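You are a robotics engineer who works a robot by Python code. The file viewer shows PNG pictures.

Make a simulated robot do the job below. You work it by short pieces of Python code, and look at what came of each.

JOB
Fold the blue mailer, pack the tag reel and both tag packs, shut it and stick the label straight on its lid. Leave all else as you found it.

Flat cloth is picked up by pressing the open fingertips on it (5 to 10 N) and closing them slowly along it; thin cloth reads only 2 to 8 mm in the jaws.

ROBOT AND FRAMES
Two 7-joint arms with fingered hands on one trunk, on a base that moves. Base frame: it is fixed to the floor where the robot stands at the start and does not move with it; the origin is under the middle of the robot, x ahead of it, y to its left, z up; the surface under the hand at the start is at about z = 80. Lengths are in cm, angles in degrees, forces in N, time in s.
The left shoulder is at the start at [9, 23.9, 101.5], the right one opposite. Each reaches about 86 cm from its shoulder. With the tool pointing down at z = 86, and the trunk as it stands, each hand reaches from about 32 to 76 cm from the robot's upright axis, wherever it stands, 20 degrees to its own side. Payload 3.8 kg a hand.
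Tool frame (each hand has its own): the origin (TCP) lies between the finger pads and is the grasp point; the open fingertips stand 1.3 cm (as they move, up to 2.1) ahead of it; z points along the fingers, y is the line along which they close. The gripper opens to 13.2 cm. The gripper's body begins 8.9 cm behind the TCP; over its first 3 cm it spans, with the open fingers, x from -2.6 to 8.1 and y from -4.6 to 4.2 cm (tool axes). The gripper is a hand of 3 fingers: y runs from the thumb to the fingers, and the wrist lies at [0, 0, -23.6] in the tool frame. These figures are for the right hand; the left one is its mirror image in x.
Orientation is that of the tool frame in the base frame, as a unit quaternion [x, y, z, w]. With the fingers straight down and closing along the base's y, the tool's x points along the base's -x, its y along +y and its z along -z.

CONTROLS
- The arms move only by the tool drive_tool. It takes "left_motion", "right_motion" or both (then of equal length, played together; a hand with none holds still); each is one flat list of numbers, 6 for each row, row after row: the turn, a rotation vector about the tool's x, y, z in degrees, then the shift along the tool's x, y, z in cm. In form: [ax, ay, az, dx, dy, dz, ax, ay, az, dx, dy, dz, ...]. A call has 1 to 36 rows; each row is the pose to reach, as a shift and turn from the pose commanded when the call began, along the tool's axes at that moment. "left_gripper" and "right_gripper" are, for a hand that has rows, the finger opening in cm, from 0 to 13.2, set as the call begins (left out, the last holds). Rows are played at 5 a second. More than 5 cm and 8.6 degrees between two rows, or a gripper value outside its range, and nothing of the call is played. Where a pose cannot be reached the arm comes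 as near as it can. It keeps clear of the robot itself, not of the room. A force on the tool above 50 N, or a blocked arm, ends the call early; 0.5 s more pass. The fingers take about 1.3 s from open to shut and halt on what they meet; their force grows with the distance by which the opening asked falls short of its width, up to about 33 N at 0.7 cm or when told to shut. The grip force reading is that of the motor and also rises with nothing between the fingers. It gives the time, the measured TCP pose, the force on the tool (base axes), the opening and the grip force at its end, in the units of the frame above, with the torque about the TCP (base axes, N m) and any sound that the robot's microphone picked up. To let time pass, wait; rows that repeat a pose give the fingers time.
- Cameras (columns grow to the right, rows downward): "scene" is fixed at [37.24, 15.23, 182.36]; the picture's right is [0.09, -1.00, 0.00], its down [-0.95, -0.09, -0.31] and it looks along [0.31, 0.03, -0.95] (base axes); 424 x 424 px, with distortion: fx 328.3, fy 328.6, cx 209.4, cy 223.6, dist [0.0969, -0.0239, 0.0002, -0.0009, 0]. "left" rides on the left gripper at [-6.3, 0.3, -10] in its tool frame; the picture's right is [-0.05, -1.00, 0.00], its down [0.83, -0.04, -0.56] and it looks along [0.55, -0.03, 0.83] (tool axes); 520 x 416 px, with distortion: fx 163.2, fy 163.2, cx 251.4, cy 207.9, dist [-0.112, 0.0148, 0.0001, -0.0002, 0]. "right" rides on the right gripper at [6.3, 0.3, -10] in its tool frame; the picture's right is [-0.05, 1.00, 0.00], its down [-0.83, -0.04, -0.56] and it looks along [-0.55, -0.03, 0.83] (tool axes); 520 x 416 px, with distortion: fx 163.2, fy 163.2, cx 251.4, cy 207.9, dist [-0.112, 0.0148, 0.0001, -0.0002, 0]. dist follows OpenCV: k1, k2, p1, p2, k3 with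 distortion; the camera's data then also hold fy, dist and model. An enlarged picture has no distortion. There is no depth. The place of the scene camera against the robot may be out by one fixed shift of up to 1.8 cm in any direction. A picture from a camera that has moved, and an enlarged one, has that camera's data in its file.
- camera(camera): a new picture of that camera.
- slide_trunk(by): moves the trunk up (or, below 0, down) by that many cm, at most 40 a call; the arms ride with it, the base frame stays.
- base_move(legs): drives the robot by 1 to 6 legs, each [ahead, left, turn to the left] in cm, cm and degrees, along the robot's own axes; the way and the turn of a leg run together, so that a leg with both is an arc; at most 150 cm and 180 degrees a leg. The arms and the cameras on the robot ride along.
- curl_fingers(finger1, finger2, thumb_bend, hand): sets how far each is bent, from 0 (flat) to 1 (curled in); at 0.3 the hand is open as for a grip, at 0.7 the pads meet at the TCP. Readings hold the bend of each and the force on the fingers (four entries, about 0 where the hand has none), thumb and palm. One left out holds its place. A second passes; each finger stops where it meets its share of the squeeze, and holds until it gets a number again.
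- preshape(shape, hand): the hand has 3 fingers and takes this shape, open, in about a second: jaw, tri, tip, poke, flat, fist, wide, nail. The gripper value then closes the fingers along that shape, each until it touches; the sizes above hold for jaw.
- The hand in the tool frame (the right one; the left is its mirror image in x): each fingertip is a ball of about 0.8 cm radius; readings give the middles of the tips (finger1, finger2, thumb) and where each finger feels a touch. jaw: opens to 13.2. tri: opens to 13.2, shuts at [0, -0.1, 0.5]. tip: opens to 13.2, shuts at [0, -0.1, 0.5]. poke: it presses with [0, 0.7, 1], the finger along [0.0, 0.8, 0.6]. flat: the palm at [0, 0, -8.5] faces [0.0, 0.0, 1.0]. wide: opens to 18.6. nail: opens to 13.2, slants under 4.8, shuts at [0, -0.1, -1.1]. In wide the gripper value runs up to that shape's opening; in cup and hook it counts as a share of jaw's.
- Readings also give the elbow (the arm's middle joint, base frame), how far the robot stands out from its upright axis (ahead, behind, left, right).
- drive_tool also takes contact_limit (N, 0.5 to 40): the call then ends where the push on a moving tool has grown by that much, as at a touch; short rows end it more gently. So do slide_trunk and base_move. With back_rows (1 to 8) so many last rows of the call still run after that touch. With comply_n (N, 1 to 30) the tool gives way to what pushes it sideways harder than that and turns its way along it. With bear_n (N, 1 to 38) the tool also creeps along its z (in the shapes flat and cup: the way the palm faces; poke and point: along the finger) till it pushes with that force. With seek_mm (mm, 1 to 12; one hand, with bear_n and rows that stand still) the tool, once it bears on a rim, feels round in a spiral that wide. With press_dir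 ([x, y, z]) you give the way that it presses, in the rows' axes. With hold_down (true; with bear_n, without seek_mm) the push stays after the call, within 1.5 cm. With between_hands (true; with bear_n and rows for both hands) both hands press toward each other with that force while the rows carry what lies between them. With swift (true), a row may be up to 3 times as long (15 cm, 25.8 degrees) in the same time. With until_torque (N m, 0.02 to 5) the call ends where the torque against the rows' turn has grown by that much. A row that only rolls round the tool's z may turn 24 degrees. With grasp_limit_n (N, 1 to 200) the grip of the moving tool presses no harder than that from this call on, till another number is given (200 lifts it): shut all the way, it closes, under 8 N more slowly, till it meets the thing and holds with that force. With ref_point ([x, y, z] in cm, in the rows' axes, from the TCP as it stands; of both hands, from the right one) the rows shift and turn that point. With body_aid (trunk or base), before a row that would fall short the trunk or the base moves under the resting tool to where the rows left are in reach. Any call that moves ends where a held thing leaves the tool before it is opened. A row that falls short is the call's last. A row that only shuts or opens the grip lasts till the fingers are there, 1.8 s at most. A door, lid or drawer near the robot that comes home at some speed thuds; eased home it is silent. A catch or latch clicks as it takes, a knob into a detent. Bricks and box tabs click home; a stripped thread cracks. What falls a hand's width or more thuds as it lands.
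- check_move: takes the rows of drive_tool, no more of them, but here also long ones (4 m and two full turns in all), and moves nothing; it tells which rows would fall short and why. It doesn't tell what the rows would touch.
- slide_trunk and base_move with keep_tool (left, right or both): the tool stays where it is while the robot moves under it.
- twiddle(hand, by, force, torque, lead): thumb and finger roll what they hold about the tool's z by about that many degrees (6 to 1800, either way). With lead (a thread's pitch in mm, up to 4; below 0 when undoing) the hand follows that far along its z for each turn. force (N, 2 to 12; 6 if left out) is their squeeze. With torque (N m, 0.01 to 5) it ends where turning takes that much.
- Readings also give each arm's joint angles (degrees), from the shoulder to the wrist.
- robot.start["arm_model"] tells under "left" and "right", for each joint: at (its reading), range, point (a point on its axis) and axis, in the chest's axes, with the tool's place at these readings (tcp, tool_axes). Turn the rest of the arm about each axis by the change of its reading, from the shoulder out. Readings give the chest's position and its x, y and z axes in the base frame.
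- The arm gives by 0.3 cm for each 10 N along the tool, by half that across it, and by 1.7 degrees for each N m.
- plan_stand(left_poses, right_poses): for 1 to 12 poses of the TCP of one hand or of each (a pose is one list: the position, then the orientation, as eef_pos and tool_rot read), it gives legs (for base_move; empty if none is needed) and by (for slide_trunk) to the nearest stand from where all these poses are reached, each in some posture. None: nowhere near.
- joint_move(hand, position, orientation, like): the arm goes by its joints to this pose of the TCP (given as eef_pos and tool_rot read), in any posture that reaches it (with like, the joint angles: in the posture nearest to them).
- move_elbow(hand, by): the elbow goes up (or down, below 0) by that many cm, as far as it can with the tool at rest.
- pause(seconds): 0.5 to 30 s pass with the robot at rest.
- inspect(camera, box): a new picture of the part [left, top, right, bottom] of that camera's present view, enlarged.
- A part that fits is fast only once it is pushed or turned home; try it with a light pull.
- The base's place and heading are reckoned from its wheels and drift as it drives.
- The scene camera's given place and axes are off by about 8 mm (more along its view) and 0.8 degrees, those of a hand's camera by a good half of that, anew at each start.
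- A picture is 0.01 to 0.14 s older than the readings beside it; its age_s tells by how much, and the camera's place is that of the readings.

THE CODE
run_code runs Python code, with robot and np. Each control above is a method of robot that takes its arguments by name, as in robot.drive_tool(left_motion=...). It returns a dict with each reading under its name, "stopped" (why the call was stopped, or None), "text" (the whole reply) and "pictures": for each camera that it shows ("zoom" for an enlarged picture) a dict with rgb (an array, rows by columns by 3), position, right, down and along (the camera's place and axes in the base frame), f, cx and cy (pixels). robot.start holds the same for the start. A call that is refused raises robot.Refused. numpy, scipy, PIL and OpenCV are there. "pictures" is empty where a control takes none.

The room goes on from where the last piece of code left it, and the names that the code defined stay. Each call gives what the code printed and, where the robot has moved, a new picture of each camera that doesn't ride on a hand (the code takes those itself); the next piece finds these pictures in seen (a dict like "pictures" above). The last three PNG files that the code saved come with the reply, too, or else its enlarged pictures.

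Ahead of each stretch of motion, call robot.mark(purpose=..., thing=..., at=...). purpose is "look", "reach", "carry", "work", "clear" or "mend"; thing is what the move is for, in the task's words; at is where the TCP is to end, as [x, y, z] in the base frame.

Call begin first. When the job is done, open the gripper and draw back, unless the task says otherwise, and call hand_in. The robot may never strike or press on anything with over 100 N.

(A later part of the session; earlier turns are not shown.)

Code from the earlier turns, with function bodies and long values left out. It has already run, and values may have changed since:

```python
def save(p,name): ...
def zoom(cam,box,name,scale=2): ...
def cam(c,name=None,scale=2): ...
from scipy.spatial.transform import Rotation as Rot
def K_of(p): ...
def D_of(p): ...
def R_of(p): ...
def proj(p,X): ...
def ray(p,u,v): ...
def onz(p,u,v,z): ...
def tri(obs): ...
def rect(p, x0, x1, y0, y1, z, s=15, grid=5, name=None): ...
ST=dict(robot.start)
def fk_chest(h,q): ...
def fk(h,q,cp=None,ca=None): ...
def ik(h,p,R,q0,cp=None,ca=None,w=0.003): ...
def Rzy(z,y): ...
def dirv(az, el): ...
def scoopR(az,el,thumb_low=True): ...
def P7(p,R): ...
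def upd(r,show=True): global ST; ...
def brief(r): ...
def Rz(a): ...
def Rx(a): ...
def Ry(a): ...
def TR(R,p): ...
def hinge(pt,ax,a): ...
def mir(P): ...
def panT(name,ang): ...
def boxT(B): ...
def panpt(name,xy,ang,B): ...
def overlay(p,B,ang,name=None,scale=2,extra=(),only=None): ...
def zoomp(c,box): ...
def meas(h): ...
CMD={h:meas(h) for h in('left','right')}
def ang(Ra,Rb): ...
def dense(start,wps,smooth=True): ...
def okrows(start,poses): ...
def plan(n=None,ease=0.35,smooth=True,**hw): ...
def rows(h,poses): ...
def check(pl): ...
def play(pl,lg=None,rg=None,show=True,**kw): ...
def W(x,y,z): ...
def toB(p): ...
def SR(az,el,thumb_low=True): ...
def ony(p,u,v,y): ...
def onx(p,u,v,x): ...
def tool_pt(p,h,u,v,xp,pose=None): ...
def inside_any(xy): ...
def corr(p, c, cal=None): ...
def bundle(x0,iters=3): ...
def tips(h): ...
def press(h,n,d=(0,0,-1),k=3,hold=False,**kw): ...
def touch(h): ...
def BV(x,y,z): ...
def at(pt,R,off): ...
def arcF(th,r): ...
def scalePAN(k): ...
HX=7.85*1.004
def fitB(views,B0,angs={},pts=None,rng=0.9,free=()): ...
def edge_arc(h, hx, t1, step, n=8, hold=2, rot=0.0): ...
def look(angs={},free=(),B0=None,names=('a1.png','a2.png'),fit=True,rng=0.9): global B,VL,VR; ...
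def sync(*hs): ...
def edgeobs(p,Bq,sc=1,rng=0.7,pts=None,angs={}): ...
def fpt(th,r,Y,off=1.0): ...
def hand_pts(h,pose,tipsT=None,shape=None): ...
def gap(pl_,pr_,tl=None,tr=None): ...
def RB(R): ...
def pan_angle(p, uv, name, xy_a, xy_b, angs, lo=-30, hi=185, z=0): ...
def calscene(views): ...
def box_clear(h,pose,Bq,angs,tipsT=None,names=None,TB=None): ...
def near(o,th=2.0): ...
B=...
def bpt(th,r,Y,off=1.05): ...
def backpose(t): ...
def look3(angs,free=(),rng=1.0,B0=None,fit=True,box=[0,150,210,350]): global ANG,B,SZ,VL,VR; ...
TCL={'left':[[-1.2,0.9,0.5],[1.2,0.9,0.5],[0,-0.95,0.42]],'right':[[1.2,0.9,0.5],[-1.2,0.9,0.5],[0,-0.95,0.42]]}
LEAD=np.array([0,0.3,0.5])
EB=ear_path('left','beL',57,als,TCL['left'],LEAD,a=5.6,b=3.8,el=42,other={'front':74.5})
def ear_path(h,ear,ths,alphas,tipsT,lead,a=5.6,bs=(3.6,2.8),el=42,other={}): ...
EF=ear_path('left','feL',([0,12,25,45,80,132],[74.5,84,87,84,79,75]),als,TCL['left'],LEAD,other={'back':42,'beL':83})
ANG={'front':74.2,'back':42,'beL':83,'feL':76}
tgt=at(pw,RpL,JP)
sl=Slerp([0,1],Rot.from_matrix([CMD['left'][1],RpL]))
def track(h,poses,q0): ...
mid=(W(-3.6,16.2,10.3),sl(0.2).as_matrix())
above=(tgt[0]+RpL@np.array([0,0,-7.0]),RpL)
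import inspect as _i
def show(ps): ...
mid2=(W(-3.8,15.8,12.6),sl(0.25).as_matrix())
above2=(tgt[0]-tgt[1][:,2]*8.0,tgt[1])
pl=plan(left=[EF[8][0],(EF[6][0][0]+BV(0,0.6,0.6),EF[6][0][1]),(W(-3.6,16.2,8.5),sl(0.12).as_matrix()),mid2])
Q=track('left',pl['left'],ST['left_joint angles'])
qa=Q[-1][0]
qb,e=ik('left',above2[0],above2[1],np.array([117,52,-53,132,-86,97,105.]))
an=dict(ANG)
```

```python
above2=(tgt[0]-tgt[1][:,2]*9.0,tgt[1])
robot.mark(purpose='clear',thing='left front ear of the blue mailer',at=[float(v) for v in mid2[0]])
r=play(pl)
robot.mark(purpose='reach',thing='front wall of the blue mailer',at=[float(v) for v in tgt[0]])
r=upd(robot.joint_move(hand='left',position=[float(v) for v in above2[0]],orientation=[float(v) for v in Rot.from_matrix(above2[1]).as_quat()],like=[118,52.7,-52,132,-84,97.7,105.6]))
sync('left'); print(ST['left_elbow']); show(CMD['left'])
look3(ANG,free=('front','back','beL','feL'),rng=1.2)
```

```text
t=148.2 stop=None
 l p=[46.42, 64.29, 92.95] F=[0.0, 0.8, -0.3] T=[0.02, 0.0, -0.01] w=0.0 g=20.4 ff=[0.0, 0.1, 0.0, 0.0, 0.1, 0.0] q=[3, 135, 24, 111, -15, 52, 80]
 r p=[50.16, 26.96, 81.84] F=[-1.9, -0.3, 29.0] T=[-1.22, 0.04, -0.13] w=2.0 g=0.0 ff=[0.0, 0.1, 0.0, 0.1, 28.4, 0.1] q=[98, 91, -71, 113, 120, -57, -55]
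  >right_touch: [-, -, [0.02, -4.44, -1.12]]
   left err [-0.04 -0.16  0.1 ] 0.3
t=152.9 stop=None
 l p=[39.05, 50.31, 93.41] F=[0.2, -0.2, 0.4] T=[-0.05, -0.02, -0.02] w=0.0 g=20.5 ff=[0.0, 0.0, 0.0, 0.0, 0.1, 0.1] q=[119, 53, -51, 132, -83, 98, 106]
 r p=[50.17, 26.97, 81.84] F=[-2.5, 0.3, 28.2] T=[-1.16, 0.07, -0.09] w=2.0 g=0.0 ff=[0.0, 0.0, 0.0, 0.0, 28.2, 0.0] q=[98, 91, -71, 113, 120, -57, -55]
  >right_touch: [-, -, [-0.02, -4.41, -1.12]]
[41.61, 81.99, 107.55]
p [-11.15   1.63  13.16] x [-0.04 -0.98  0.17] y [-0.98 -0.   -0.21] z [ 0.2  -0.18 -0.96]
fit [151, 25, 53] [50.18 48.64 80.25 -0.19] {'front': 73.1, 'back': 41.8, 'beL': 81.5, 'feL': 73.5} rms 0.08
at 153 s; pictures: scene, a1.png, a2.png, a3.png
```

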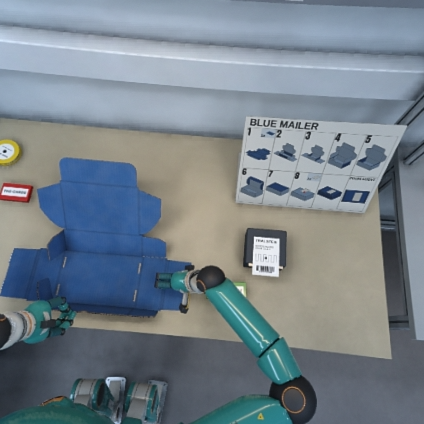

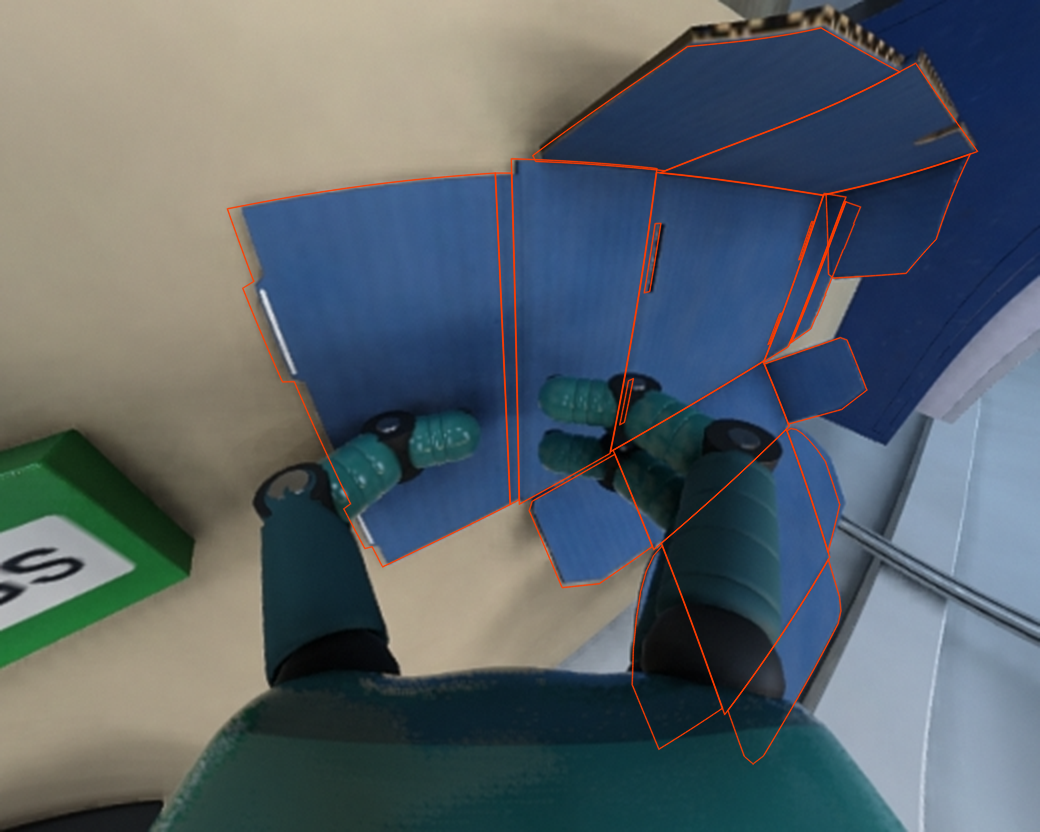

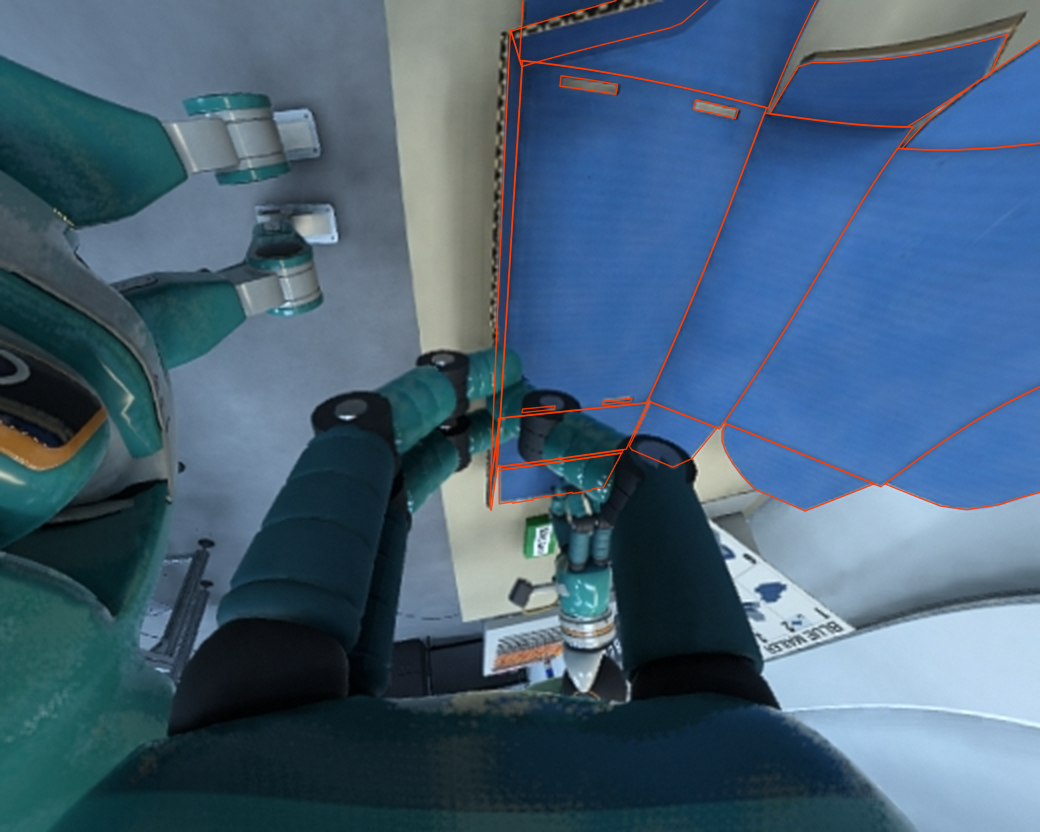

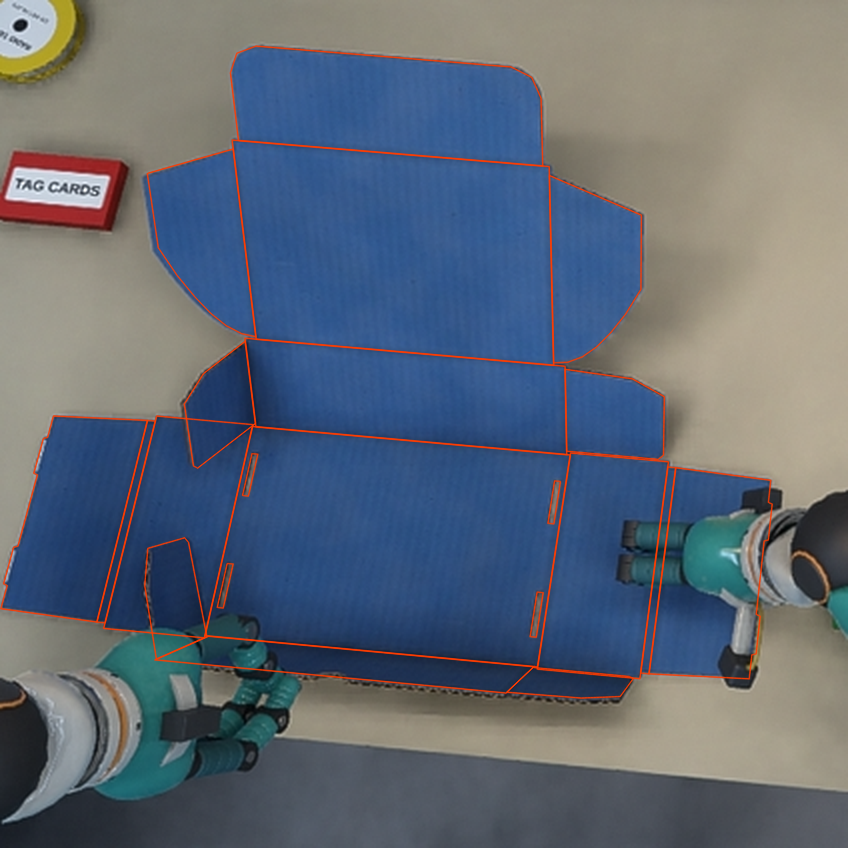

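```python
JP=np.array([0,-0.05,0.45])
def fpinch(th,r=4.3,Y=0.0,lean=10):
    t=np.radians(th); n=np.array([-np.sin(t),0,-np.cos(t)]); u=np.array([-np.cos(t),0,np.sin(t)])
    z=-u*np.cos(np.radians(lean))+np.array([0,-1,0])*np.sin(np.radians(lean))
    R=Rz(B[3])@Rzy(z,n)
    return at(fpt(th,r,Y,0.125),R,JP)
g=fpinch(77); show(g); show(tgt)
pl=plan(left=[(g[0]-g[1][:,2]*4.5,g[1]),g],n=6)
check(pl)
robot.mark(purpose='reach',thing='front wall of the blue mailer',at=[float(v) for v in g[0]])
r=play(pl,lg=4.0)
r=play({'left':[CMD['left']]},lg=0,grasp_limit_n=33)
print(tips('left'))
for e in EB: show(e[0]); print('   ',e[1],round(e[2],2))
```

```text
p [-9.12  0.08  4.58] x [-0.04 -0.98  0.17] y [-0.97  0.   -0.22] z [ 0.22 -0.17 -0.96]
p [-9.22  0.08  4.55] x [-0.04 -0.98  0.17] y [-0.98  0.   -0.21] z [ 0.2  -0.17 -0.96]
check: 6 rows; every row is in reach
left fingertips at the last pose, as now bent (base frame): [[41.1, 49.9, 84.3], [41.0, 47.5, 84.6], [41.4, 48.7, 84.7]]
t=157.2 stop=None
 l p=[41.14, 48.78, 84.67] F=[0.1, 0.0, 0.4] T=[-0.04, 0.03, 0.01] w=3.95 g=0.2 ff=[0.1, 0.1, 0.0, 0.1, 0.0, 0.1] q=[111, 50, -61, 132, -99, 93, 104]
 r p=[50.17, 26.97, 81.84] F=[-2.8, 1.1, 28.2] T=[-1.2, 0.05, -0.1] w=2.0 g=0.0 ff=[0.1, 0.1, 0.0, 0.0, 27.9, 0.1] q=[98, 92, -71, 113, 120, -57, -55]
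  >right_touch: [-, -, [0.02, -4.43, -1.18]]
   left err [ 0.08  0.03 -0.16] 0.4
t=159.1 stop=None
 l p=[41.12, 48.78, 84.67] F=[-1.5, 0.2, -0.3] T=[-0.02, -0.01, 0.0] w=0.21 g=32.9 ff=[6.3, 5.6, 0.1, 0.1, 10.8, 0.0] q=[111, 50, -61, 132, -99, 93, 104]
 r p=[50.18, 26.97, 81.84] F=[-2.9, 1.3, 27.4] T=[-1.21, 0.07, -0.08] w=2.0 g=0.1 ff=[0.1, 0.1, 0.0, 0.0, 28.3, 0.0] q=[98, 92, -71, 113, 120, -57, -55]
  >left_touch: [[-1.12, 0.26, 0.51], [1.2, 0.34, 0.4], [-0.04, -0.01, 0.27]]
  >right_touch: [-, -, [-0.07, -4.39, -1.01]]
   left err [ 0.06  0.03 -0.16] 0.6
[[-9.77  1.26  3.58]
 [-9.89 -1.05  3.98]
 [-8.44  0.01  4.23]]
p [11.77 18.29  1.84] x [ 0.87  0.   -0.5 ] y [ 0.37 -0.67  0.65] z [-0.33 -0.74 -0.58]
    {'front': 74.5, 'back': np.float64(57.0), 'beL': 0} 2.65
p [10.17 18.72  3.15] x [ 0.96  0.01 -0.28] y [ 0.22 -0.67  0.71] z [-0.19 -0.74 -0.64]
    {'front': 74.5, 'back': np.float64(69.49398616063348), 'beL': 12} 2.71
p [ 8.62 18.89  3.72] x [ 0.98  0.01 -0.2 ] y [ 0.16 -0.67  0.73] z [-0.13 -0.74 -0.65]
    {'front': 74.5, 'back': np.float64(73.27926802345243), 'beL': 25} 2.71
p [ 7.46 18.69  4.2 ] x [ 0.97  0.01 -0.23] y [ 0.17 -0.67  0.72] z [-0.15 -0.74 -0.65]
    {'front': 74.5, 'back': np.float64(67.89320026126383), 'beL': 40} 2.71
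p [ 6.26 17.94  4.88] x [ 0.98  0.01 -0.21] y [ 0.16 -0.67  0.73] z [-0.14 -0.74 -0.65]
    {'front': 74.5, 'back': np.float64(64.57550440373431), 'beL': 55} 2.55
p [ 5.3  16.64  5.59] x [ 0.98  0.01 -0.18] y [ 0.13 -0.67  0.73] z [-0.11 -0.74 -0.66]
    {'front': 74.5, 'back': np.float64(61.637686632032754), 'beL': 70} 2.22
p [ 4.85 14.82  6.2 ] x [ 0.99  0.01 -0.13] y [ 0.1  -0.67  0.74] z [-0.08 -0.74 -0.66]
    {'front': 74.5, 'back': np.float64(58.21250095647771), 'beL': 85} 1.71
p [ 4.95 13.36  6.58] x [ 0.99  0.01 -0.12] y [ 0.1  -0.67  0.74] z [-0.08 -0.74 -0.66]
    {'front': 74.5, 'back': np.float64(54.52306711477936), 'beL': 100} 1.73
p [ 5.24 12.26  6.75] x [ 0.99  0.01 -0.13] y [ 0.1  -0.67  0.74] z [-0.09 -0.74 -0.66]
    {'front': 74.5, 'back': np.float64(51.551029525701935), 'beL': 112} 1.86
p [ 5.7  11.12  6.75] x [ 0.99  0.01 -0.14] y [ 0.11 -0.67  0.74] z [-0.09 -0.74 -0.66]
    {'front': 74.5, 'back': np.float64(48.70850710294889), 'beL': 124} 1.95
p [ 6.4  10.26  6.65] x [ 0.99  0.01 -0.16] y [ 0.12 -0.67  0.73] z [-0.1  -0.74 -0.66]
    {'front': 74.5, 'back': np.float64(44.57967797522735), 'beL': 133} 1.96
p [7.32 9.68 6.48] x [ 0.98  0.01 -0.18] y [ 0.14 -0.67  0.73] z [-0.12 -0.74 -0.66]
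    {'front': 74.5, 'back': np.float64(38.360179616609315), 'beL': 139} 1.91
at 159 s; pictures: scene
```

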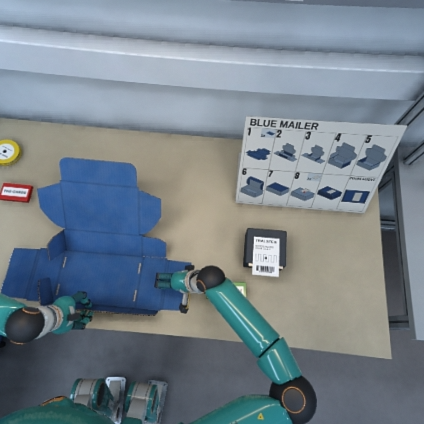

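```python
g=fpinch(86)
robot.mark(purpose='work',thing='front wall of the blue mailer (hold it upright and down)',at=[float(v) for v in g[0]])
r=play(plan(left=[g],n=3))
r=press('left',20,k=3,hold=True)
print(tips('left')); show(CMD['left'])
an=dict(ANG); an['front']=86
ER=ear_path('right','beR',([0,12,25,40,60,139],[43,56,62,62,60,58]),[0,12,25,40,55,70,85,100,112,124,134,140],TCL['right'],LEAD,other=an)
for e in ER: show(e[0]); print('   ',round(e[1]['back']),e[1]['beR'],round(e[2],2),near(box_clear('right',e[0],B,e[1],TCL['right']),1.5),gap(CMD['left'],e[0],None,TCL['right'])[0])
FR=ear_path('right','feR',([0,139],[86,86]),[0,12,25,40,55,70,85,100,112,124,134,140],TCL['right'],LEAD,other=dict(an,beR=80))
for e in FR: show(e[0]); print('   ',e[1]['feR'],round(e[2],2),near(box_clear('right',e[0],B,e[1],TCL['right']),1.5),gap(CMD['left'],e[0],None,TCL['right'])[0])
```

```text
t=160.2 stop=None
 l p=[41.8, 48.71, 84.91] F=[-2.2, -0.2, 0.5] T=[0.04, 0.05, -0.02] w=0.27 g=33.2 ff=[14.8, 15.1, 0.0, 0.0, 28.2, 0.0] q=[109, 50, -58, 124, -90, 92, 98]
 r p=[50.18, 26.97, 81.85] F=[-1.7, 1.2, 28.3] T=[-1.2, 0.01, -0.11] w=2.0 g=0.2 ff=[0.1, 0.0, 0.0, 0.1, 27.9, 0.0] q=[98, 92, -71, 113, 120, -57, -55]
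  >left_touch: [[-1.1, 0.3, 0.44], [1.16, 0.25, 0.4], [-0.03, 0.07, 0.31]]
  >right_touch: [-, -, [0.02, -4.32, -1.06]]
   left err [ 0.01 -0.04 -0.06] 0.2
t=160.9 stop=None
 l p=[41.84, 48.78, 84.55] F=[-4.4, 3.6, 20.0] T=[-0.01, 0.08, -0.06] w=0.29 g=32.2 ff=[17.5, 17.9, 0.1, 0.0, 34.6, 0.1] q=[108, 50, -59, 125, -91, 92, 98]
 r p=[50.17, 26.97, 81.85] F=[-0.7, -0.7, 26.8] T=[-1.16, 0.0, -0.05] w=2.01 g=0.0 ff=[0.0, 0.0, 0.0, 0.0, 26.8, 0.0] q=[98, 91, -71, 113, 120, -57, -55]
  >left_touch: [[-1.07, 0.29, 0.4], [1.12, 0.32, 0.26], [0.04, 0.02, 0.21]]
  >right_touch: [-, -, [-0.01, -4.42, -1.06]]
[[-9.13  1.22  3.64]
 [-9.06 -1.21  4.11]
 [-7.79  0.06  4.16]]
p [-8.34  0.11  4.3 ] x [-0.02 -0.98  0.18] y [-1.    0.01 -0.08] z [ 0.07 -0.18 -0.98]
p [ 12.44 -18.22   0.56] x [-0.74  0.    0.67] y [0.5  0.67 0.55] z [-0.45  0.74 -0.49]
    43 0 2.71 {'beR': (0.0, 4), 'table': (-0.8, 24)} 23.4
p [ 11.27 -18.69   2.19] x [-0.89  0.    0.46] y [0.34 0.67 0.66] z [-0.31  0.74 -0.59]
    56 12 2.82 {'beR': (0.0, 4), 'table': (0.7, 24)} 22.4
p [  9.8  -18.9    3.18] x [-0.94  0.    0.34] y [0.25 0.67 0.7 ] z [-0.22  0.74 -0.63]
    62 25 2.85 {'beR': (0.0, 4)} 21.5
p [  8.25 -18.71   3.85] x [-0.96  0.    0.28] y [0.21 0.67 0.71] z [-0.19  0.74 -0.64]
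    62 40 2.8 {'beR': (0.0, 4)} 20.4
p [  6.83 -17.97   4.47] x [-0.97  0.    0.24] y [0.18 0.67 0.72] z [-0.16  0.74 -0.65]
    60 55 2.61 {'beR': (0.1, 4)} 18.9
p [  5.57 -16.66   5.02] x [-0.98  0.    0.19] y [0.14 0.67 0.73] z [-0.12  0.74 -0.66]
    60 70 2.26 {'beR': (0.1, 4)} 17.0
p [  4.68 -14.83   5.34] x [-0.99  0.    0.13] y [0.1  0.67 0.74] z [-0.08  0.74 -0.66]
    59 85 1.72 {'beR': (0.1, 4)} 14.9
p [  4.35 -13.36   5.51] x [-0.99  0.    0.11] y [0.08 0.67 0.74] z [-0.07  0.74 -0.67]
    59 100 1.74 {'beR': (0.1, 12)} 13.4
p [  4.3  -12.28   5.57] x [-0.99  0.    0.11] y [0.08 0.67 0.74] z [-0.07  0.74 -0.67]
    59 112 1.9 {'beR': (0.0, 12)} 12.4
p [  4.44 -11.17   5.52] x [-0.99  0.    0.11] y [0.08 0.67 0.74] z [-0.07  0.74 -0.67]
    58 124 2.02 {'beR': (0.1, 12)} 11.6
p [  4.71 -10.24   5.39] x [-0.99  0.    0.11] y [0.08 0.67 0.74] z [-0.07  0.74 -0.66]
    58 134 2.1 {'beR': (0.0, 12)} 11.0
p [ 4.94 -9.7   5.26] x [-0.99  0.    0.11] y [0.09 0.67 0.74] z [-0.07  0.74 -0.66]
    58 140 2.13 {'beR': (0.0, 12)} 10.8
p [-10.64 -18.22   3.53] x [-1.    0.   -0.06] y [-0.04  0.67  0.74] z [ 0.04  0.74 -0.67]
    0 2.51 {'feR': (0.1, 16)} 14.2
p [ -9.48 -18.63   3.61] x [-1.    0.   -0.06] y [-0.04  0.67  0.74] z [ 0.04  0.74 -0.67]
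    12 2.56 {'feR': (0.0, 16)} 14.7
p [ -8.08 -18.78   3.71] x [-1.    0.   -0.05] y [-0.03  0.67  0.74] z [ 0.04  0.74 -0.67]
    25 2.55 {'feR': (0.0, 16)} 14.8
p [ -6.41 -18.49   3.69] x [-1.    0.   -0.04] y [-0.03  0.67  0.74] z [ 0.03  0.74 -0.67]
    40 2.46 {'feR': (0.0, 16)} 14.6
p [ -4.84 -17.7    3.6 ] x [-1.    0.   -0.03] y [-0.02  0.67  0.74] z [ 0.02  0.74 -0.67]
    55 2.27 {'feR': (0.1, 16)} 14.0
p [ -3.53 -16.43   3.49] x [-1.    0.   -0.02] y [-0.02  0.67  0.74] z [ 0.02  0.74 -0.67]
    70 2.02 {'feR': (0.1, 16)} 13.1
p [ -2.66 -14.8    3.35] x [-1.    0.   -0.02] y [-0.01  0.67  0.74] z [ 0.01  0.74 -0.67]
    85 1.7 {'feR': (0.1, 16)} 11.8
p [ -2.26 -13.41   3.31] x [-1.    0.   -0.01] y [-0.01  0.67  0.74] z [ 0.01  0.74 -0.67]
    100 1.79 {'feR': (0.1, 0), 'outR': (1.4, 24)} 10.8
p [ -2.15 -12.38   3.32] x [-1.    0.   -0.01] y [-0.01  0.67  0.74] z [ 0.01  0.74 -0.67]
    112 2.0 {'feR': (0.1, 0), 'outR': (1.4, 24)} 9.9
p [ -2.23 -11.29   3.31] x [-1.    0.   -0.01] y [-0.01  0.67  0.74] z [ 0.01  0.74 -0.67]
    124 2.18 {'base': (1.4, 24), 'feR': (0.0, 0)} 8.9
p [ -2.47 -10.38   3.3 ] x [-1.    0.   -0.01] y [-0.01  0.67  0.74] z [ 0.01  0.74 -0.67]
    134 2.29 {'base': (1.4, 24), 'feR': (0.1, 0)} 8.0
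p [-2.69 -9.84  3.28] x [-1.    0.   -0.01] y [-0.01  0.67  0.74] z [ 0.01  0.74 -0.67]
    140 2.35 {'base': (1.4, 24), 'feR': (0.0, 0)} 7.4
at 161 s; pictures: scene
```

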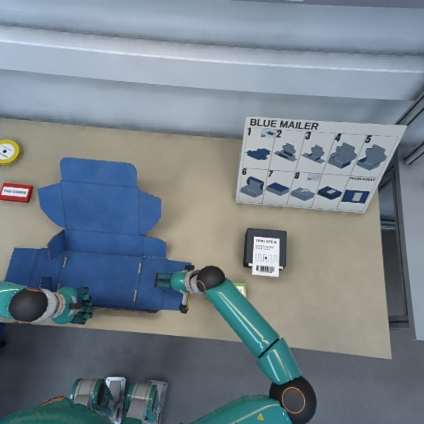

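```python
def ear_path2(h,ear,ths,alphas,tipsT,lead,a=5.6,bf=lambda al:3.0,el=42,other={},rollf=lambda al:np.interp(al,[0,90],[0.9,0.2])):
    s=1 if ear[-1]=='L' else -1; back=ear[0]=='b'; wall='back' if back else 'front'; sx=1 if back else -1
    out=[]
    for al in alphas:
        th=np.interp(al,*ths); b=bf(al)
        an=dict(other); an.update({wall:th,ear:al}); T=boxT(B)@panT(ear,an)
        c=(T@np.array([sx*(HX+b),s*(12.05+a),0,1]))[:3]; n=-T[:3,2]
        R=RB(Ry(sx*(90-th)*rollf(al)))@SR(-90*s,el)
        lo,hi=0.3,5
        for _ in range(14):
            d=(lo+hi)/2; ps=at(c+n*d,R,lead)
            if box_clear(h,ps,B,an,tipsT,[ear])[ear][0]>0.04: hi=d
            else: lo=d
        out.append((ps,an,d))
    return out
ER=ear_path2('right','beR',([0,12,25,40,70,130],[42,56,62,62,58,52]),[0,12,25,40,55,70,85,100,112,122,130],TCL['right'],LEAD,other=an,bf=lambda al:np.interp(al,[0,12,30,90],[5.4,4.2,3.6,2.9]),rollf=lambda al:np.interp(al,[0,90],[0.6,0.2]))
for e in ER:
    show(e[0]); print('   ',round(e[1]['back']),e[1]['beR'],round(e[2],2),near(box_clear('right',e[0],B,e[1],TCL['right']),1.5))
    # what ear angle results for other wall angles
    s=''
    for th in (42,50,60,70):
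        al=[x for x in range(-20,141,2) if box_clear('right',e[0],B,dict(an,back=th,beR=x),TCL['right'],['beR'])['beR'][0]<0]
        s+=' th%d:%s'%(th,max(al) if al else None)
    print('      ',s)
print(tips('right'))
```

```text
p [ 14.03 -18.22   1.4 ] x [-0.88  0.    0.48] y [0.36 0.67 0.65] z [-0.32  0.74 -0.59]
    42 0 3.11 {'beR': (0.1, 4), 'dustR': (1.4, 8), 'table': (-0.1, 24)}
        th42:-2 th50:-12 th60:None th70:None
p [ 11.89 -18.76   2.49] x [-0.95  0.    0.32] y [0.24 0.67 0.7 ] z [-0.21  0.74 -0.63]
    56 12 3.2 {'beR': (0.1, 4), 'table': (0.9, 24)}
        th42:24 th50:16 th60:6 th70:-6
p [ 10.05 -19.     3.23] x [-0.97  0.    0.24] y [0.18 0.67 0.72] z [-0.16  0.74 -0.65]
    62 25 3.08 {'beR': (0.1, 4)}
        th42:38 th50:32 th60:24 th70:16
p [  8.35 -18.8    3.82] x [-0.98  0.    0.2 ] y [0.15 0.67 0.73] z [-0.13  0.74 -0.65]
    62 40 2.95 {'beR': (0.1, 4)}
        th42:48 th50:46 th60:40 th70:32
p [  6.92 -18.04   4.5 ] x [-0.98  0.    0.19] y [0.14 0.67 0.73] z [-0.12  0.74 -0.66]
    60 55 2.7 {'beR': (0.1, 4)}
        th42:56 th50:56 th60:54 th70:48
p [  5.76 -16.7    5.14] x [-0.99  0.    0.16] y [0.12 0.67 0.73] z [-0.11  0.74 -0.66]
    58 70 2.3 {'beR': (0.1, 4)}
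        th42:68 th50:68 th60:68 th70:64
p [  5.   -14.8    5.58] x [-0.99  0.    0.13] y [0.1  0.67 0.74] z [-0.08  0.74 -0.66]
    56 85 1.7 {'beR': (0.0, 0)}
        th42:84 th50:84 th60:84 th70:82
p [  4.79 -13.35   5.82] x [-0.99  0.    0.12] y [0.09 0.67 0.74] z [-0.08  0.74 -0.66]
    55 100 1.73 {'beR': (0.0, 12)}
        th42:96 th50:98 th60:98 th70:100
p [  4.85 -12.26   5.93] x [-0.99  0.    0.13] y [0.1  0.67 0.74] z [-0.08  0.74 -0.66]
    54 112 1.87 {'beR': (0.0, 12)}
        th42:108 th50:108 th60:112 th70:116
p [  5.04 -11.32   5.92] x [-0.99  0.    0.13] y [0.1  0.67 0.74] z [-0.08  0.74 -0.66]
    53 122 1.97 {'beR': (0.1, 12)}
        th42:116 th50:118 th60:124 th70:130
p [  5.28 -10.57   5.84] x [-0.99  0.    0.13] y [0.1  0.67 0.74] z [-0.09  0.74 -0.66]
    52 130 2.02 {'beR': (0.1, 12)}
        th42:124 th50:128 th60:132 th70:140
[[ -1.15 -20.7    3.49]
 [  1.17 -20.64   3.56]
 [  0.13 -23.91   1.64]]
at 161 s; pictures: none, as the robot has not moved
```

```python
p0,R0=meas('right')
up=(W(2.0,-24.0,8.6),SR(90,52))
robot.mark(purpose='reach',thing='right back ear of the blue mailer',at=[float(v) for v in ER[0][0][0]])
pl=plan(right=[(p0+[0,0,3.0],R0),up],n=4)
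r=play(pl)
r=upd(robot.preshape(shape='jaw',hand='right')); sync('right'); show(CMD['right'])
st=(W(14.1,-18.3,1.75),RB(Ry(48*0.55))@SR(90,48))
for ps in(st,): print(near(box_clear('right',ps,B,dict(an,back=42),TCL['right']),2))
look3(dict(ANG,front=86),free=('front','back'),rng=0.8)
```

```text
t=162.8 stop=None
 l p=[41.89, 48.77, 84.55] F=[-5.4, 4.8, 19.1] T=[-0.02, 0.11, -0.04] w=0.33 g=33.1 ff=[18.1, 18.5, 0.0, 0.1, 34.8, 0.0] q=[109, 50, -59, 125, -91, 92, 98]
 r p=[52.28, 24.86, 87.35] F=[0.6, -0.6, 0.1] T=[-0.01, 0.0, 0.03] w=2.34 g=0.1 ff=[0.0, 0.1, 0.1, 0.0, 0.0, 0.0] q=[98, 92, -65, 103, 133, -66, -64]
  >left_touch: [[-1.11, 0.3, 0.36], [1.26, 0.28, 0.23], [0.03, -0.02, 0.14]]
   right err [ 0.18  0.23 -1.5 ] 1.6
t=163.7 stop=None
 l p=[41.95, 48.7, 84.55] F=[-4.3, 5.0, 18.9] T=[0.02, 0.05, -0.03] w=0.33 g=33.2 ff=[18.0, 18.4, 0.1, 0.0, 34.8, 0.1] q=[109, 50, -59, 125, -91, 92, 98]
 r p=[52.27, 24.88, 87.34] F=[-0.3, -0.4, -0.3] T=[0.01, -0.05, 0.03] w=12.93 g=0.2 ff=[0.0, 0.1, 0.1, 0.0, 0.0, 0.1] q=[98, 92, -65, 103, 133, -66, -64]
  >left_touch: [[-1.11, 0.26, 0.36], [1.12, 0.26, 0.32], [-0.05, -0.05, 0.1]]
p [  2.17 -23.75   7.09] x [-1.   -0.    0.01] y [0.   0.77 0.64] z [-0.01  0.64 -0.77]
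{'beR': (-0.1, 4), 'dustR': (1.0, 8), 'table': (0.3, 24)}
fit [147, 22, 72] [50.26 48.64 80.25 -0.3 ] {'front': 84.2, 'back': 42.0, 'beL': 81.5, 'feL': 73.5} rms 0.103
at 164 s; pictures: scene, a1.png, a2.png, a3.png
```

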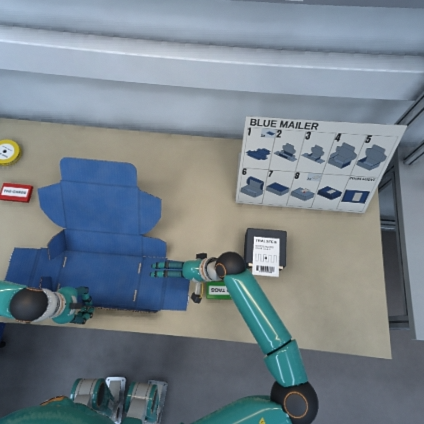

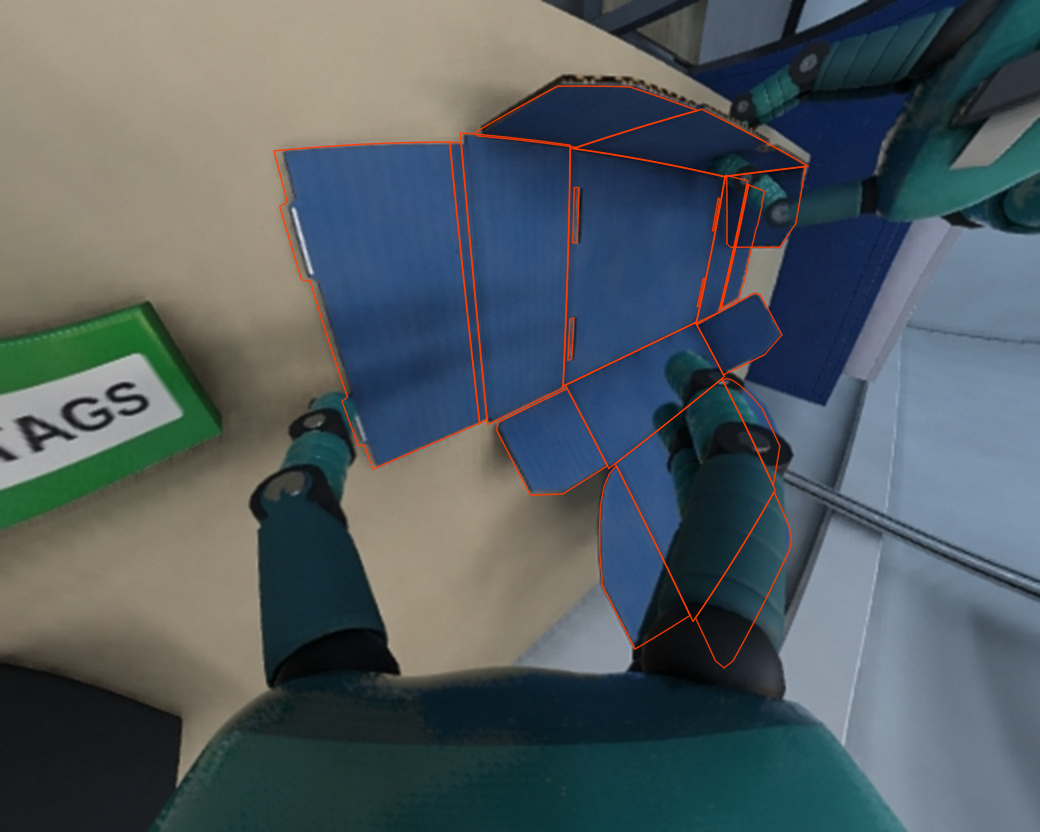

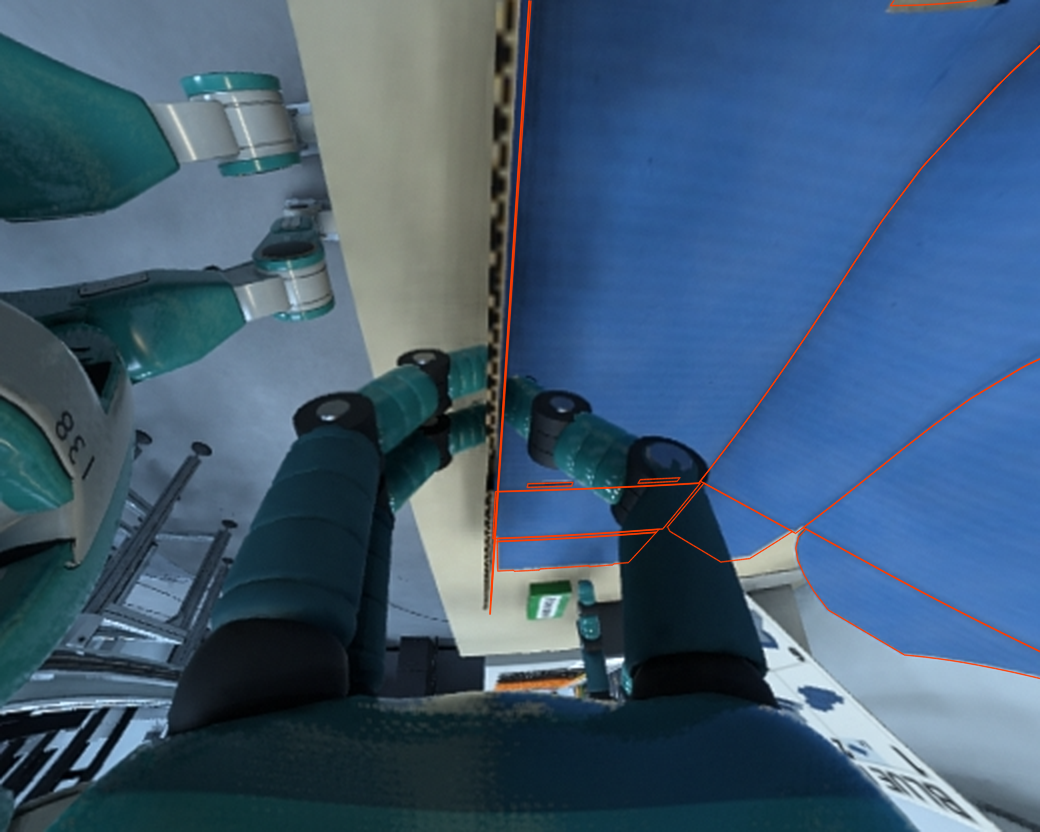

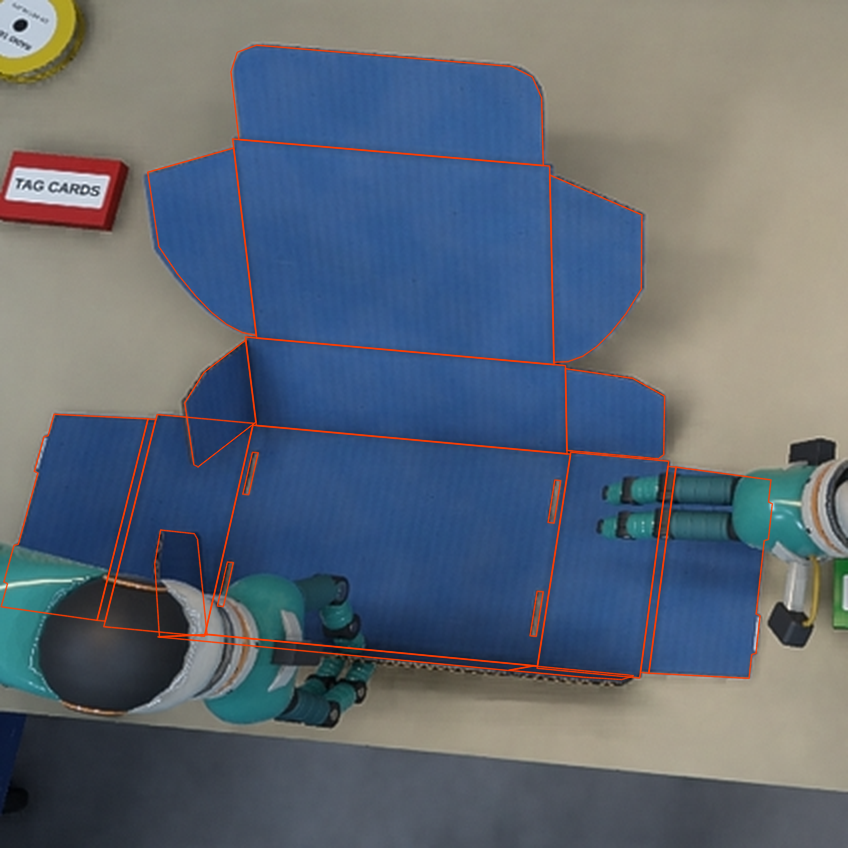

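```python
TR=TCL['right']
best=[]
for roll in (10,15,20,26):
  for el in (44,48,52):
    R=RB(Ry(roll))@SR(90,el)
    # lowest z with 0.5 table clearance, then smallest X clear of the ear
    z=1.0
    while box_clear('right',(W(14,-18.3,z),R),B,dict(an,back=42),TR,['beR'])['table'][0]<0.45: z+=0.05
    X=11
    while box_clear('right',(W(X,-18.3,z),R),B,dict(an,back=42),TR,['beR'])['beR'][0]<0.25: X+=0.1
    ps=(W(X,-18.3,z),R); print(roll,el,round(X,1),round(z,2),near(box_clear('right',ps,B,dict(an,back=42),TR),2.5),np.linalg.norm(ps[0]-R[:,2]*23.6-np.array([11,23.3,101.5])).round(1))
```

```text
Traceback (most recent call last):
  File "code88", line 8, in <module>
    while box_clear('right',(W(14,-18.3,z),R),B,dict(an,back=42),TR,['beR'])['table'][0]<0.45: z+=0.05
                             ~^^^^^^^^^^^^
  File "code15", line 44, in W
    def W(x,y,z): return (boxT(B)@np.array([x,y,z,1.]))[:3]
                          ~~~~^^^
  File "code14", line 30, in boxT
    def boxT(B): return TR(Rz(B[3]),B[:3])
                        ~~^^^^^^^^^^^^^^^^
TypeError: 'list' object is not callable
at 164 s; pictures: none, as the robot has not moved
```

```python
def TR(R,p):
    T=np.eye(4); T[:3,:3]=R; T[:3,3]=p; return T
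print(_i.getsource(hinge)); print(W(0,0,0))
tR=TCL['right']
for roll in (10,15,20,26):
  for el in (44,48,52):
    R=RB(Ry(roll))@SR(90,el)
    z=1.0
    while box_clear('right',(W(14,-18.3,z),R),B,dict(an,back=42),tR,['beR'])['table'][0]<0.45: z+=0.05
    X=11
    while box_clear('right',(W(X,-18.3,z),R),B,dict(an,back=42),tR,['beR'])['beR'][0]<0.25: X+=0.1
    ps=(W(X,-18.3,z),R); print(roll,el,round(X,1),round(z,2),near(box_clear('right',ps,B,dict(an,back=42),tR),2.5),np.linalg.norm(ps[0]-R[:,2]*23.6-np.array([11,23.3,101.5])).round(1))
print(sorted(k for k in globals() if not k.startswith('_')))
```

```text
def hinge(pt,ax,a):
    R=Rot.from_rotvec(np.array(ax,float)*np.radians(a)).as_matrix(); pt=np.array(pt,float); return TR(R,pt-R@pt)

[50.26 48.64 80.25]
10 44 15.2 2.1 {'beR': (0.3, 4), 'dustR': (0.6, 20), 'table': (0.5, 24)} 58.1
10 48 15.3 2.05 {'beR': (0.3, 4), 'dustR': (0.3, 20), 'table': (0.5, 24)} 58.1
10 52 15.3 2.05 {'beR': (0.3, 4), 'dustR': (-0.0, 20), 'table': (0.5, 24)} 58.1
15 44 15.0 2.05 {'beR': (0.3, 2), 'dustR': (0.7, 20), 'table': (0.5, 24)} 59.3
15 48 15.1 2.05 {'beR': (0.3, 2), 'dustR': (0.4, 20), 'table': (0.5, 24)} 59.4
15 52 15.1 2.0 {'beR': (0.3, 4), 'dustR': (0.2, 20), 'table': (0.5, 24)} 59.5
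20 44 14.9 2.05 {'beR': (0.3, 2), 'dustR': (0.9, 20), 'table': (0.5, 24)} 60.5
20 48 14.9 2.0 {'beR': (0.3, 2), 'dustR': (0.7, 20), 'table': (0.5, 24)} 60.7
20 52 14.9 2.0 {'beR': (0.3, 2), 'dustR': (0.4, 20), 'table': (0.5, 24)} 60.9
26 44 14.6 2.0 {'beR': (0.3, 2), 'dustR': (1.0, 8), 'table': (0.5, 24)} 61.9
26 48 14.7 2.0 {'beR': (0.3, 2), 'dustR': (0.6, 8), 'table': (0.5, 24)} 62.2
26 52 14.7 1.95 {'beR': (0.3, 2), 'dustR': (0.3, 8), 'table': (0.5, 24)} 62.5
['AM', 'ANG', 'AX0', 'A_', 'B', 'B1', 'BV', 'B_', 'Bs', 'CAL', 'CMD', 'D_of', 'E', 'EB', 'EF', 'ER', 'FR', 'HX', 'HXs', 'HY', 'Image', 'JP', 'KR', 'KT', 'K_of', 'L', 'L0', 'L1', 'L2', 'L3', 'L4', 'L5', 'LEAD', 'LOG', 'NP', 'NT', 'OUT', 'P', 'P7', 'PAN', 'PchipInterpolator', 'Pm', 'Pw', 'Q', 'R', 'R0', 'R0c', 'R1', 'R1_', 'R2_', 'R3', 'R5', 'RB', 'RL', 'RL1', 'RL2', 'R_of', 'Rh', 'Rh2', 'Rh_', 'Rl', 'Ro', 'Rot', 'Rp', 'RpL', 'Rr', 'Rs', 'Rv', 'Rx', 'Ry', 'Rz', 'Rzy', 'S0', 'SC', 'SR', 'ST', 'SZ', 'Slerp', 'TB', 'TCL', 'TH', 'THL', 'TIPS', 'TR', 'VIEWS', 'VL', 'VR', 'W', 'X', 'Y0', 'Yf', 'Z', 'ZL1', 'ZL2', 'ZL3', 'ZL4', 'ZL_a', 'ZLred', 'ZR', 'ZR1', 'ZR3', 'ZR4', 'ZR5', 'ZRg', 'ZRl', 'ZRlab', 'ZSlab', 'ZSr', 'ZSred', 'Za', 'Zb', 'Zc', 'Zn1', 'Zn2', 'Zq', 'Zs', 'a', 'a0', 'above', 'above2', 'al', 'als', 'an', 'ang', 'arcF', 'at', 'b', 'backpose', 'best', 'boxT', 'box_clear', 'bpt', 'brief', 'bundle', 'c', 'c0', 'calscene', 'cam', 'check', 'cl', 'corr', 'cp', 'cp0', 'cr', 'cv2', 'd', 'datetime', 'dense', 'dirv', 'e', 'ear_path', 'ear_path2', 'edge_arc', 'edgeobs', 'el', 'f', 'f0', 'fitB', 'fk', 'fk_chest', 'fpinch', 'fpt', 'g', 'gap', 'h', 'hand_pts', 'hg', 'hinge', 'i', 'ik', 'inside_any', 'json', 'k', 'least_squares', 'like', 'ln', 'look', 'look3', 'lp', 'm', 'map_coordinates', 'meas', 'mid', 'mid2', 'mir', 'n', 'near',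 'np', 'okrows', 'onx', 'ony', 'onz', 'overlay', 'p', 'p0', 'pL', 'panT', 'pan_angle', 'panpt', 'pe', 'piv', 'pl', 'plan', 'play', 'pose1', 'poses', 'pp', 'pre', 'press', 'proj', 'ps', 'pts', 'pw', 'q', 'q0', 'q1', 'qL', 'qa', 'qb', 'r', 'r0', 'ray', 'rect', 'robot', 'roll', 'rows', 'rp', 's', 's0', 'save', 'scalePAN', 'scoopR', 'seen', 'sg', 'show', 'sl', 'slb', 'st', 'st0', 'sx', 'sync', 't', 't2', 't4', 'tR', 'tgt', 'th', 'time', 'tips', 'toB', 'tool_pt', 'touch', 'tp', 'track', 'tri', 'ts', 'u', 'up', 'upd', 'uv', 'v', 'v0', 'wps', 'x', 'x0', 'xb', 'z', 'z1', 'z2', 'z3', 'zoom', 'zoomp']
at 164 s; pictures: none, as the robot has not moved
```

```python
R15=RB(Ry(15))@SR(90,43)
st=(W(14.9,-18.3,2.1),R15)
wps=[(W(9.5,-25.0,6.8),RB(Ry(9))@SR(90,46)),(W(14.4,-24.0,3.6),R15),(W(15.0,-21.0,2.3),R15),st]
pl1=plan(right=wps,n=11,ease=0.2)
for i,ps in enumerate(pl1['right']):
    w=max(0,13-max(0,(i+1)*0.2-0.3)*10); t=[[1.2,w/2+.85,.5],[-1.2,w/2+.85,.5],[0,-w/2-.9,.4]]
    print(i,toB(ps[0]),round(w,1),near(box_clear('right',ps,B,dict(an,back=42),t),2.0))
sw=[(ER[1][0][0],R15)]+[e[0] for e in ER[2:]]
keep=CMD['right']; CMD['right']=st; pl2=plan(right=sw,n=14,ease=0.3); CMD['right']=keep
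pl={'right':pl1['right']+pl2['right']}
check(pl)
Q=track('right',pl['right'],ST['right_joint angles'])
for (q,e),ps in list(zip(Q,pl['right']))[::4]: print(np.round(q),round(e,2),fk('right',q)[2][3],fk('right',q)[2][5])
```

```text
0 [  3.72 -24.22   7.08] 13 {'inR': (1.6, 24), 'table': (1.3, 24)}
1 [  5.42 -24.61   7.04] 12.0 {'inR': (1.7, 24), 'table': (1.5, 24)}
2 [  7.16 -24.87   6.96] 10.0 {}
3 [  8.91 -24.99   6.85] 8.0 {}
4 [ 10.72 -24.94   6.46] 6.0 {}
5 [ 12.64 -24.67   5.31] 4.0 {}
6 [ 14.07 -24.23   4.02] 2.0 {'table': (1.8, 24)}
7 [ 14.69 -23.33   3.09] 0 {'table': (1.5, 24)}
8 [ 14.99 -21.46   2.38] 0 {'beR': (1.1, 0), 'table': (0.8, 24)}
9 [ 14.99 -19.83   2.17] 0 {'beR': (0.6, 1), 'table': (0.6, 24)}
10 [ 14.9 -18.3   2.1] 0 {'beR': (0.2, 2), 'dustR': (0.8, 20), 'table': (0.6, 24)}
check: 25 rows; every row is in reach
right fingertips at the last pose, as now bent (base frame): [[54.8, 43.1, 91.0], [57.2, 43.1, 90.7], [54.5, 33.5, 80.4]]
[ 99.  89. -65.  97. 134. -69. -65.] 0.01 [ 27.72  -4.15 106.35] [ 54.52   9.08 105.31]
[102.  74. -67.  67. 138. -84. -71.] 0.03 [ 34.48   0.85 103.45] [ 63.74   7.02 103.26]
[104.  58. -69.  45. 137. -90. -75.] 0.0 [ 39.48   7.55 100.36] [69.23  9.79 98.21]
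[102.  62. -69.  58. 138. -82. -69.] 0.02 [ 38.25   5.55 100.45] [67.2  12.67 98.11]
[ 98.  73. -66.  80. 139. -73. -65.] 0.02 [ 34.1    0.46 101.89] [61.48 12.27 99.62]
[ 99.  77. -66.  95. 136. -63. -58.] 0.01 [ 32.65  -0.87 103.21] [ 57.16  16.18 101.5 ]
[102.  73. -67.  95. 133. -60. -53.] 0.0 [ 34.73   1.09 102.97] [ 57.46  20.48 101.77]
at 164 s; pictures: scene
```

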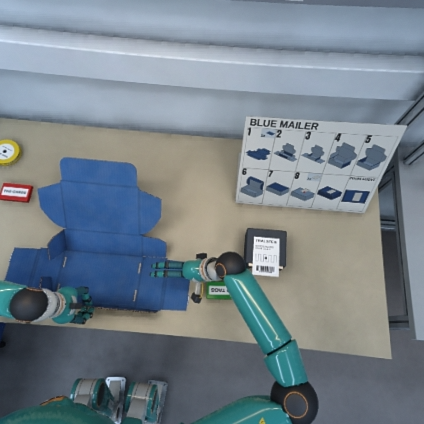

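```python
robot.mark(purpose='work',thing='right back ear of the blue mailer',at=[float(v) for v in pl['right'][-1][0]])
r=play(pl,rg=0)
look3(dict(ANG,front=85,back=48,beR=128),free=('back','beR'),rng=1.5)
```

```text
t=169.2 stop=None
 l p=[41.78, 48.61, 84.36] F=[-6.1, 3.3, 17.9] T=[-0.01, 0.02, 0.0] w=0.41 g=33.3 ff=[17.8, 17.8, 0.0, 0.1, 36.0, 0.0] q=[108, 50, -59, 125, -92, 91, 98]
 r p=[55.2, 37.99, 86.08] F=[-0.2, -1.2, 0.4] T=[-0.01, 0.03, 0.04] w=0.63 g=32.4 ff=[0.0, 0.1, 0.1, 0.0, 0.1, 0.0] q=[101, 73, -68, 96, 133, -59, -53]
  >left_touch: [[-1.09, 0.36, 0.26], [1.17, 0.44, 0.32], [-0.02, 0.07, 0.21]]
   right err [-0.22 -0.07 -0.01] 0.3
fit [118, 13, 15] [50.86 48.59 80.25  0.76] {'front': 85.0, 'back': 57.7, 'beL': 81.5, 'feL': 73.5, 'beR': 128.0} rms 0.054
at 169 s; pictures: scene, a1.png, a2.png, a3.png
```

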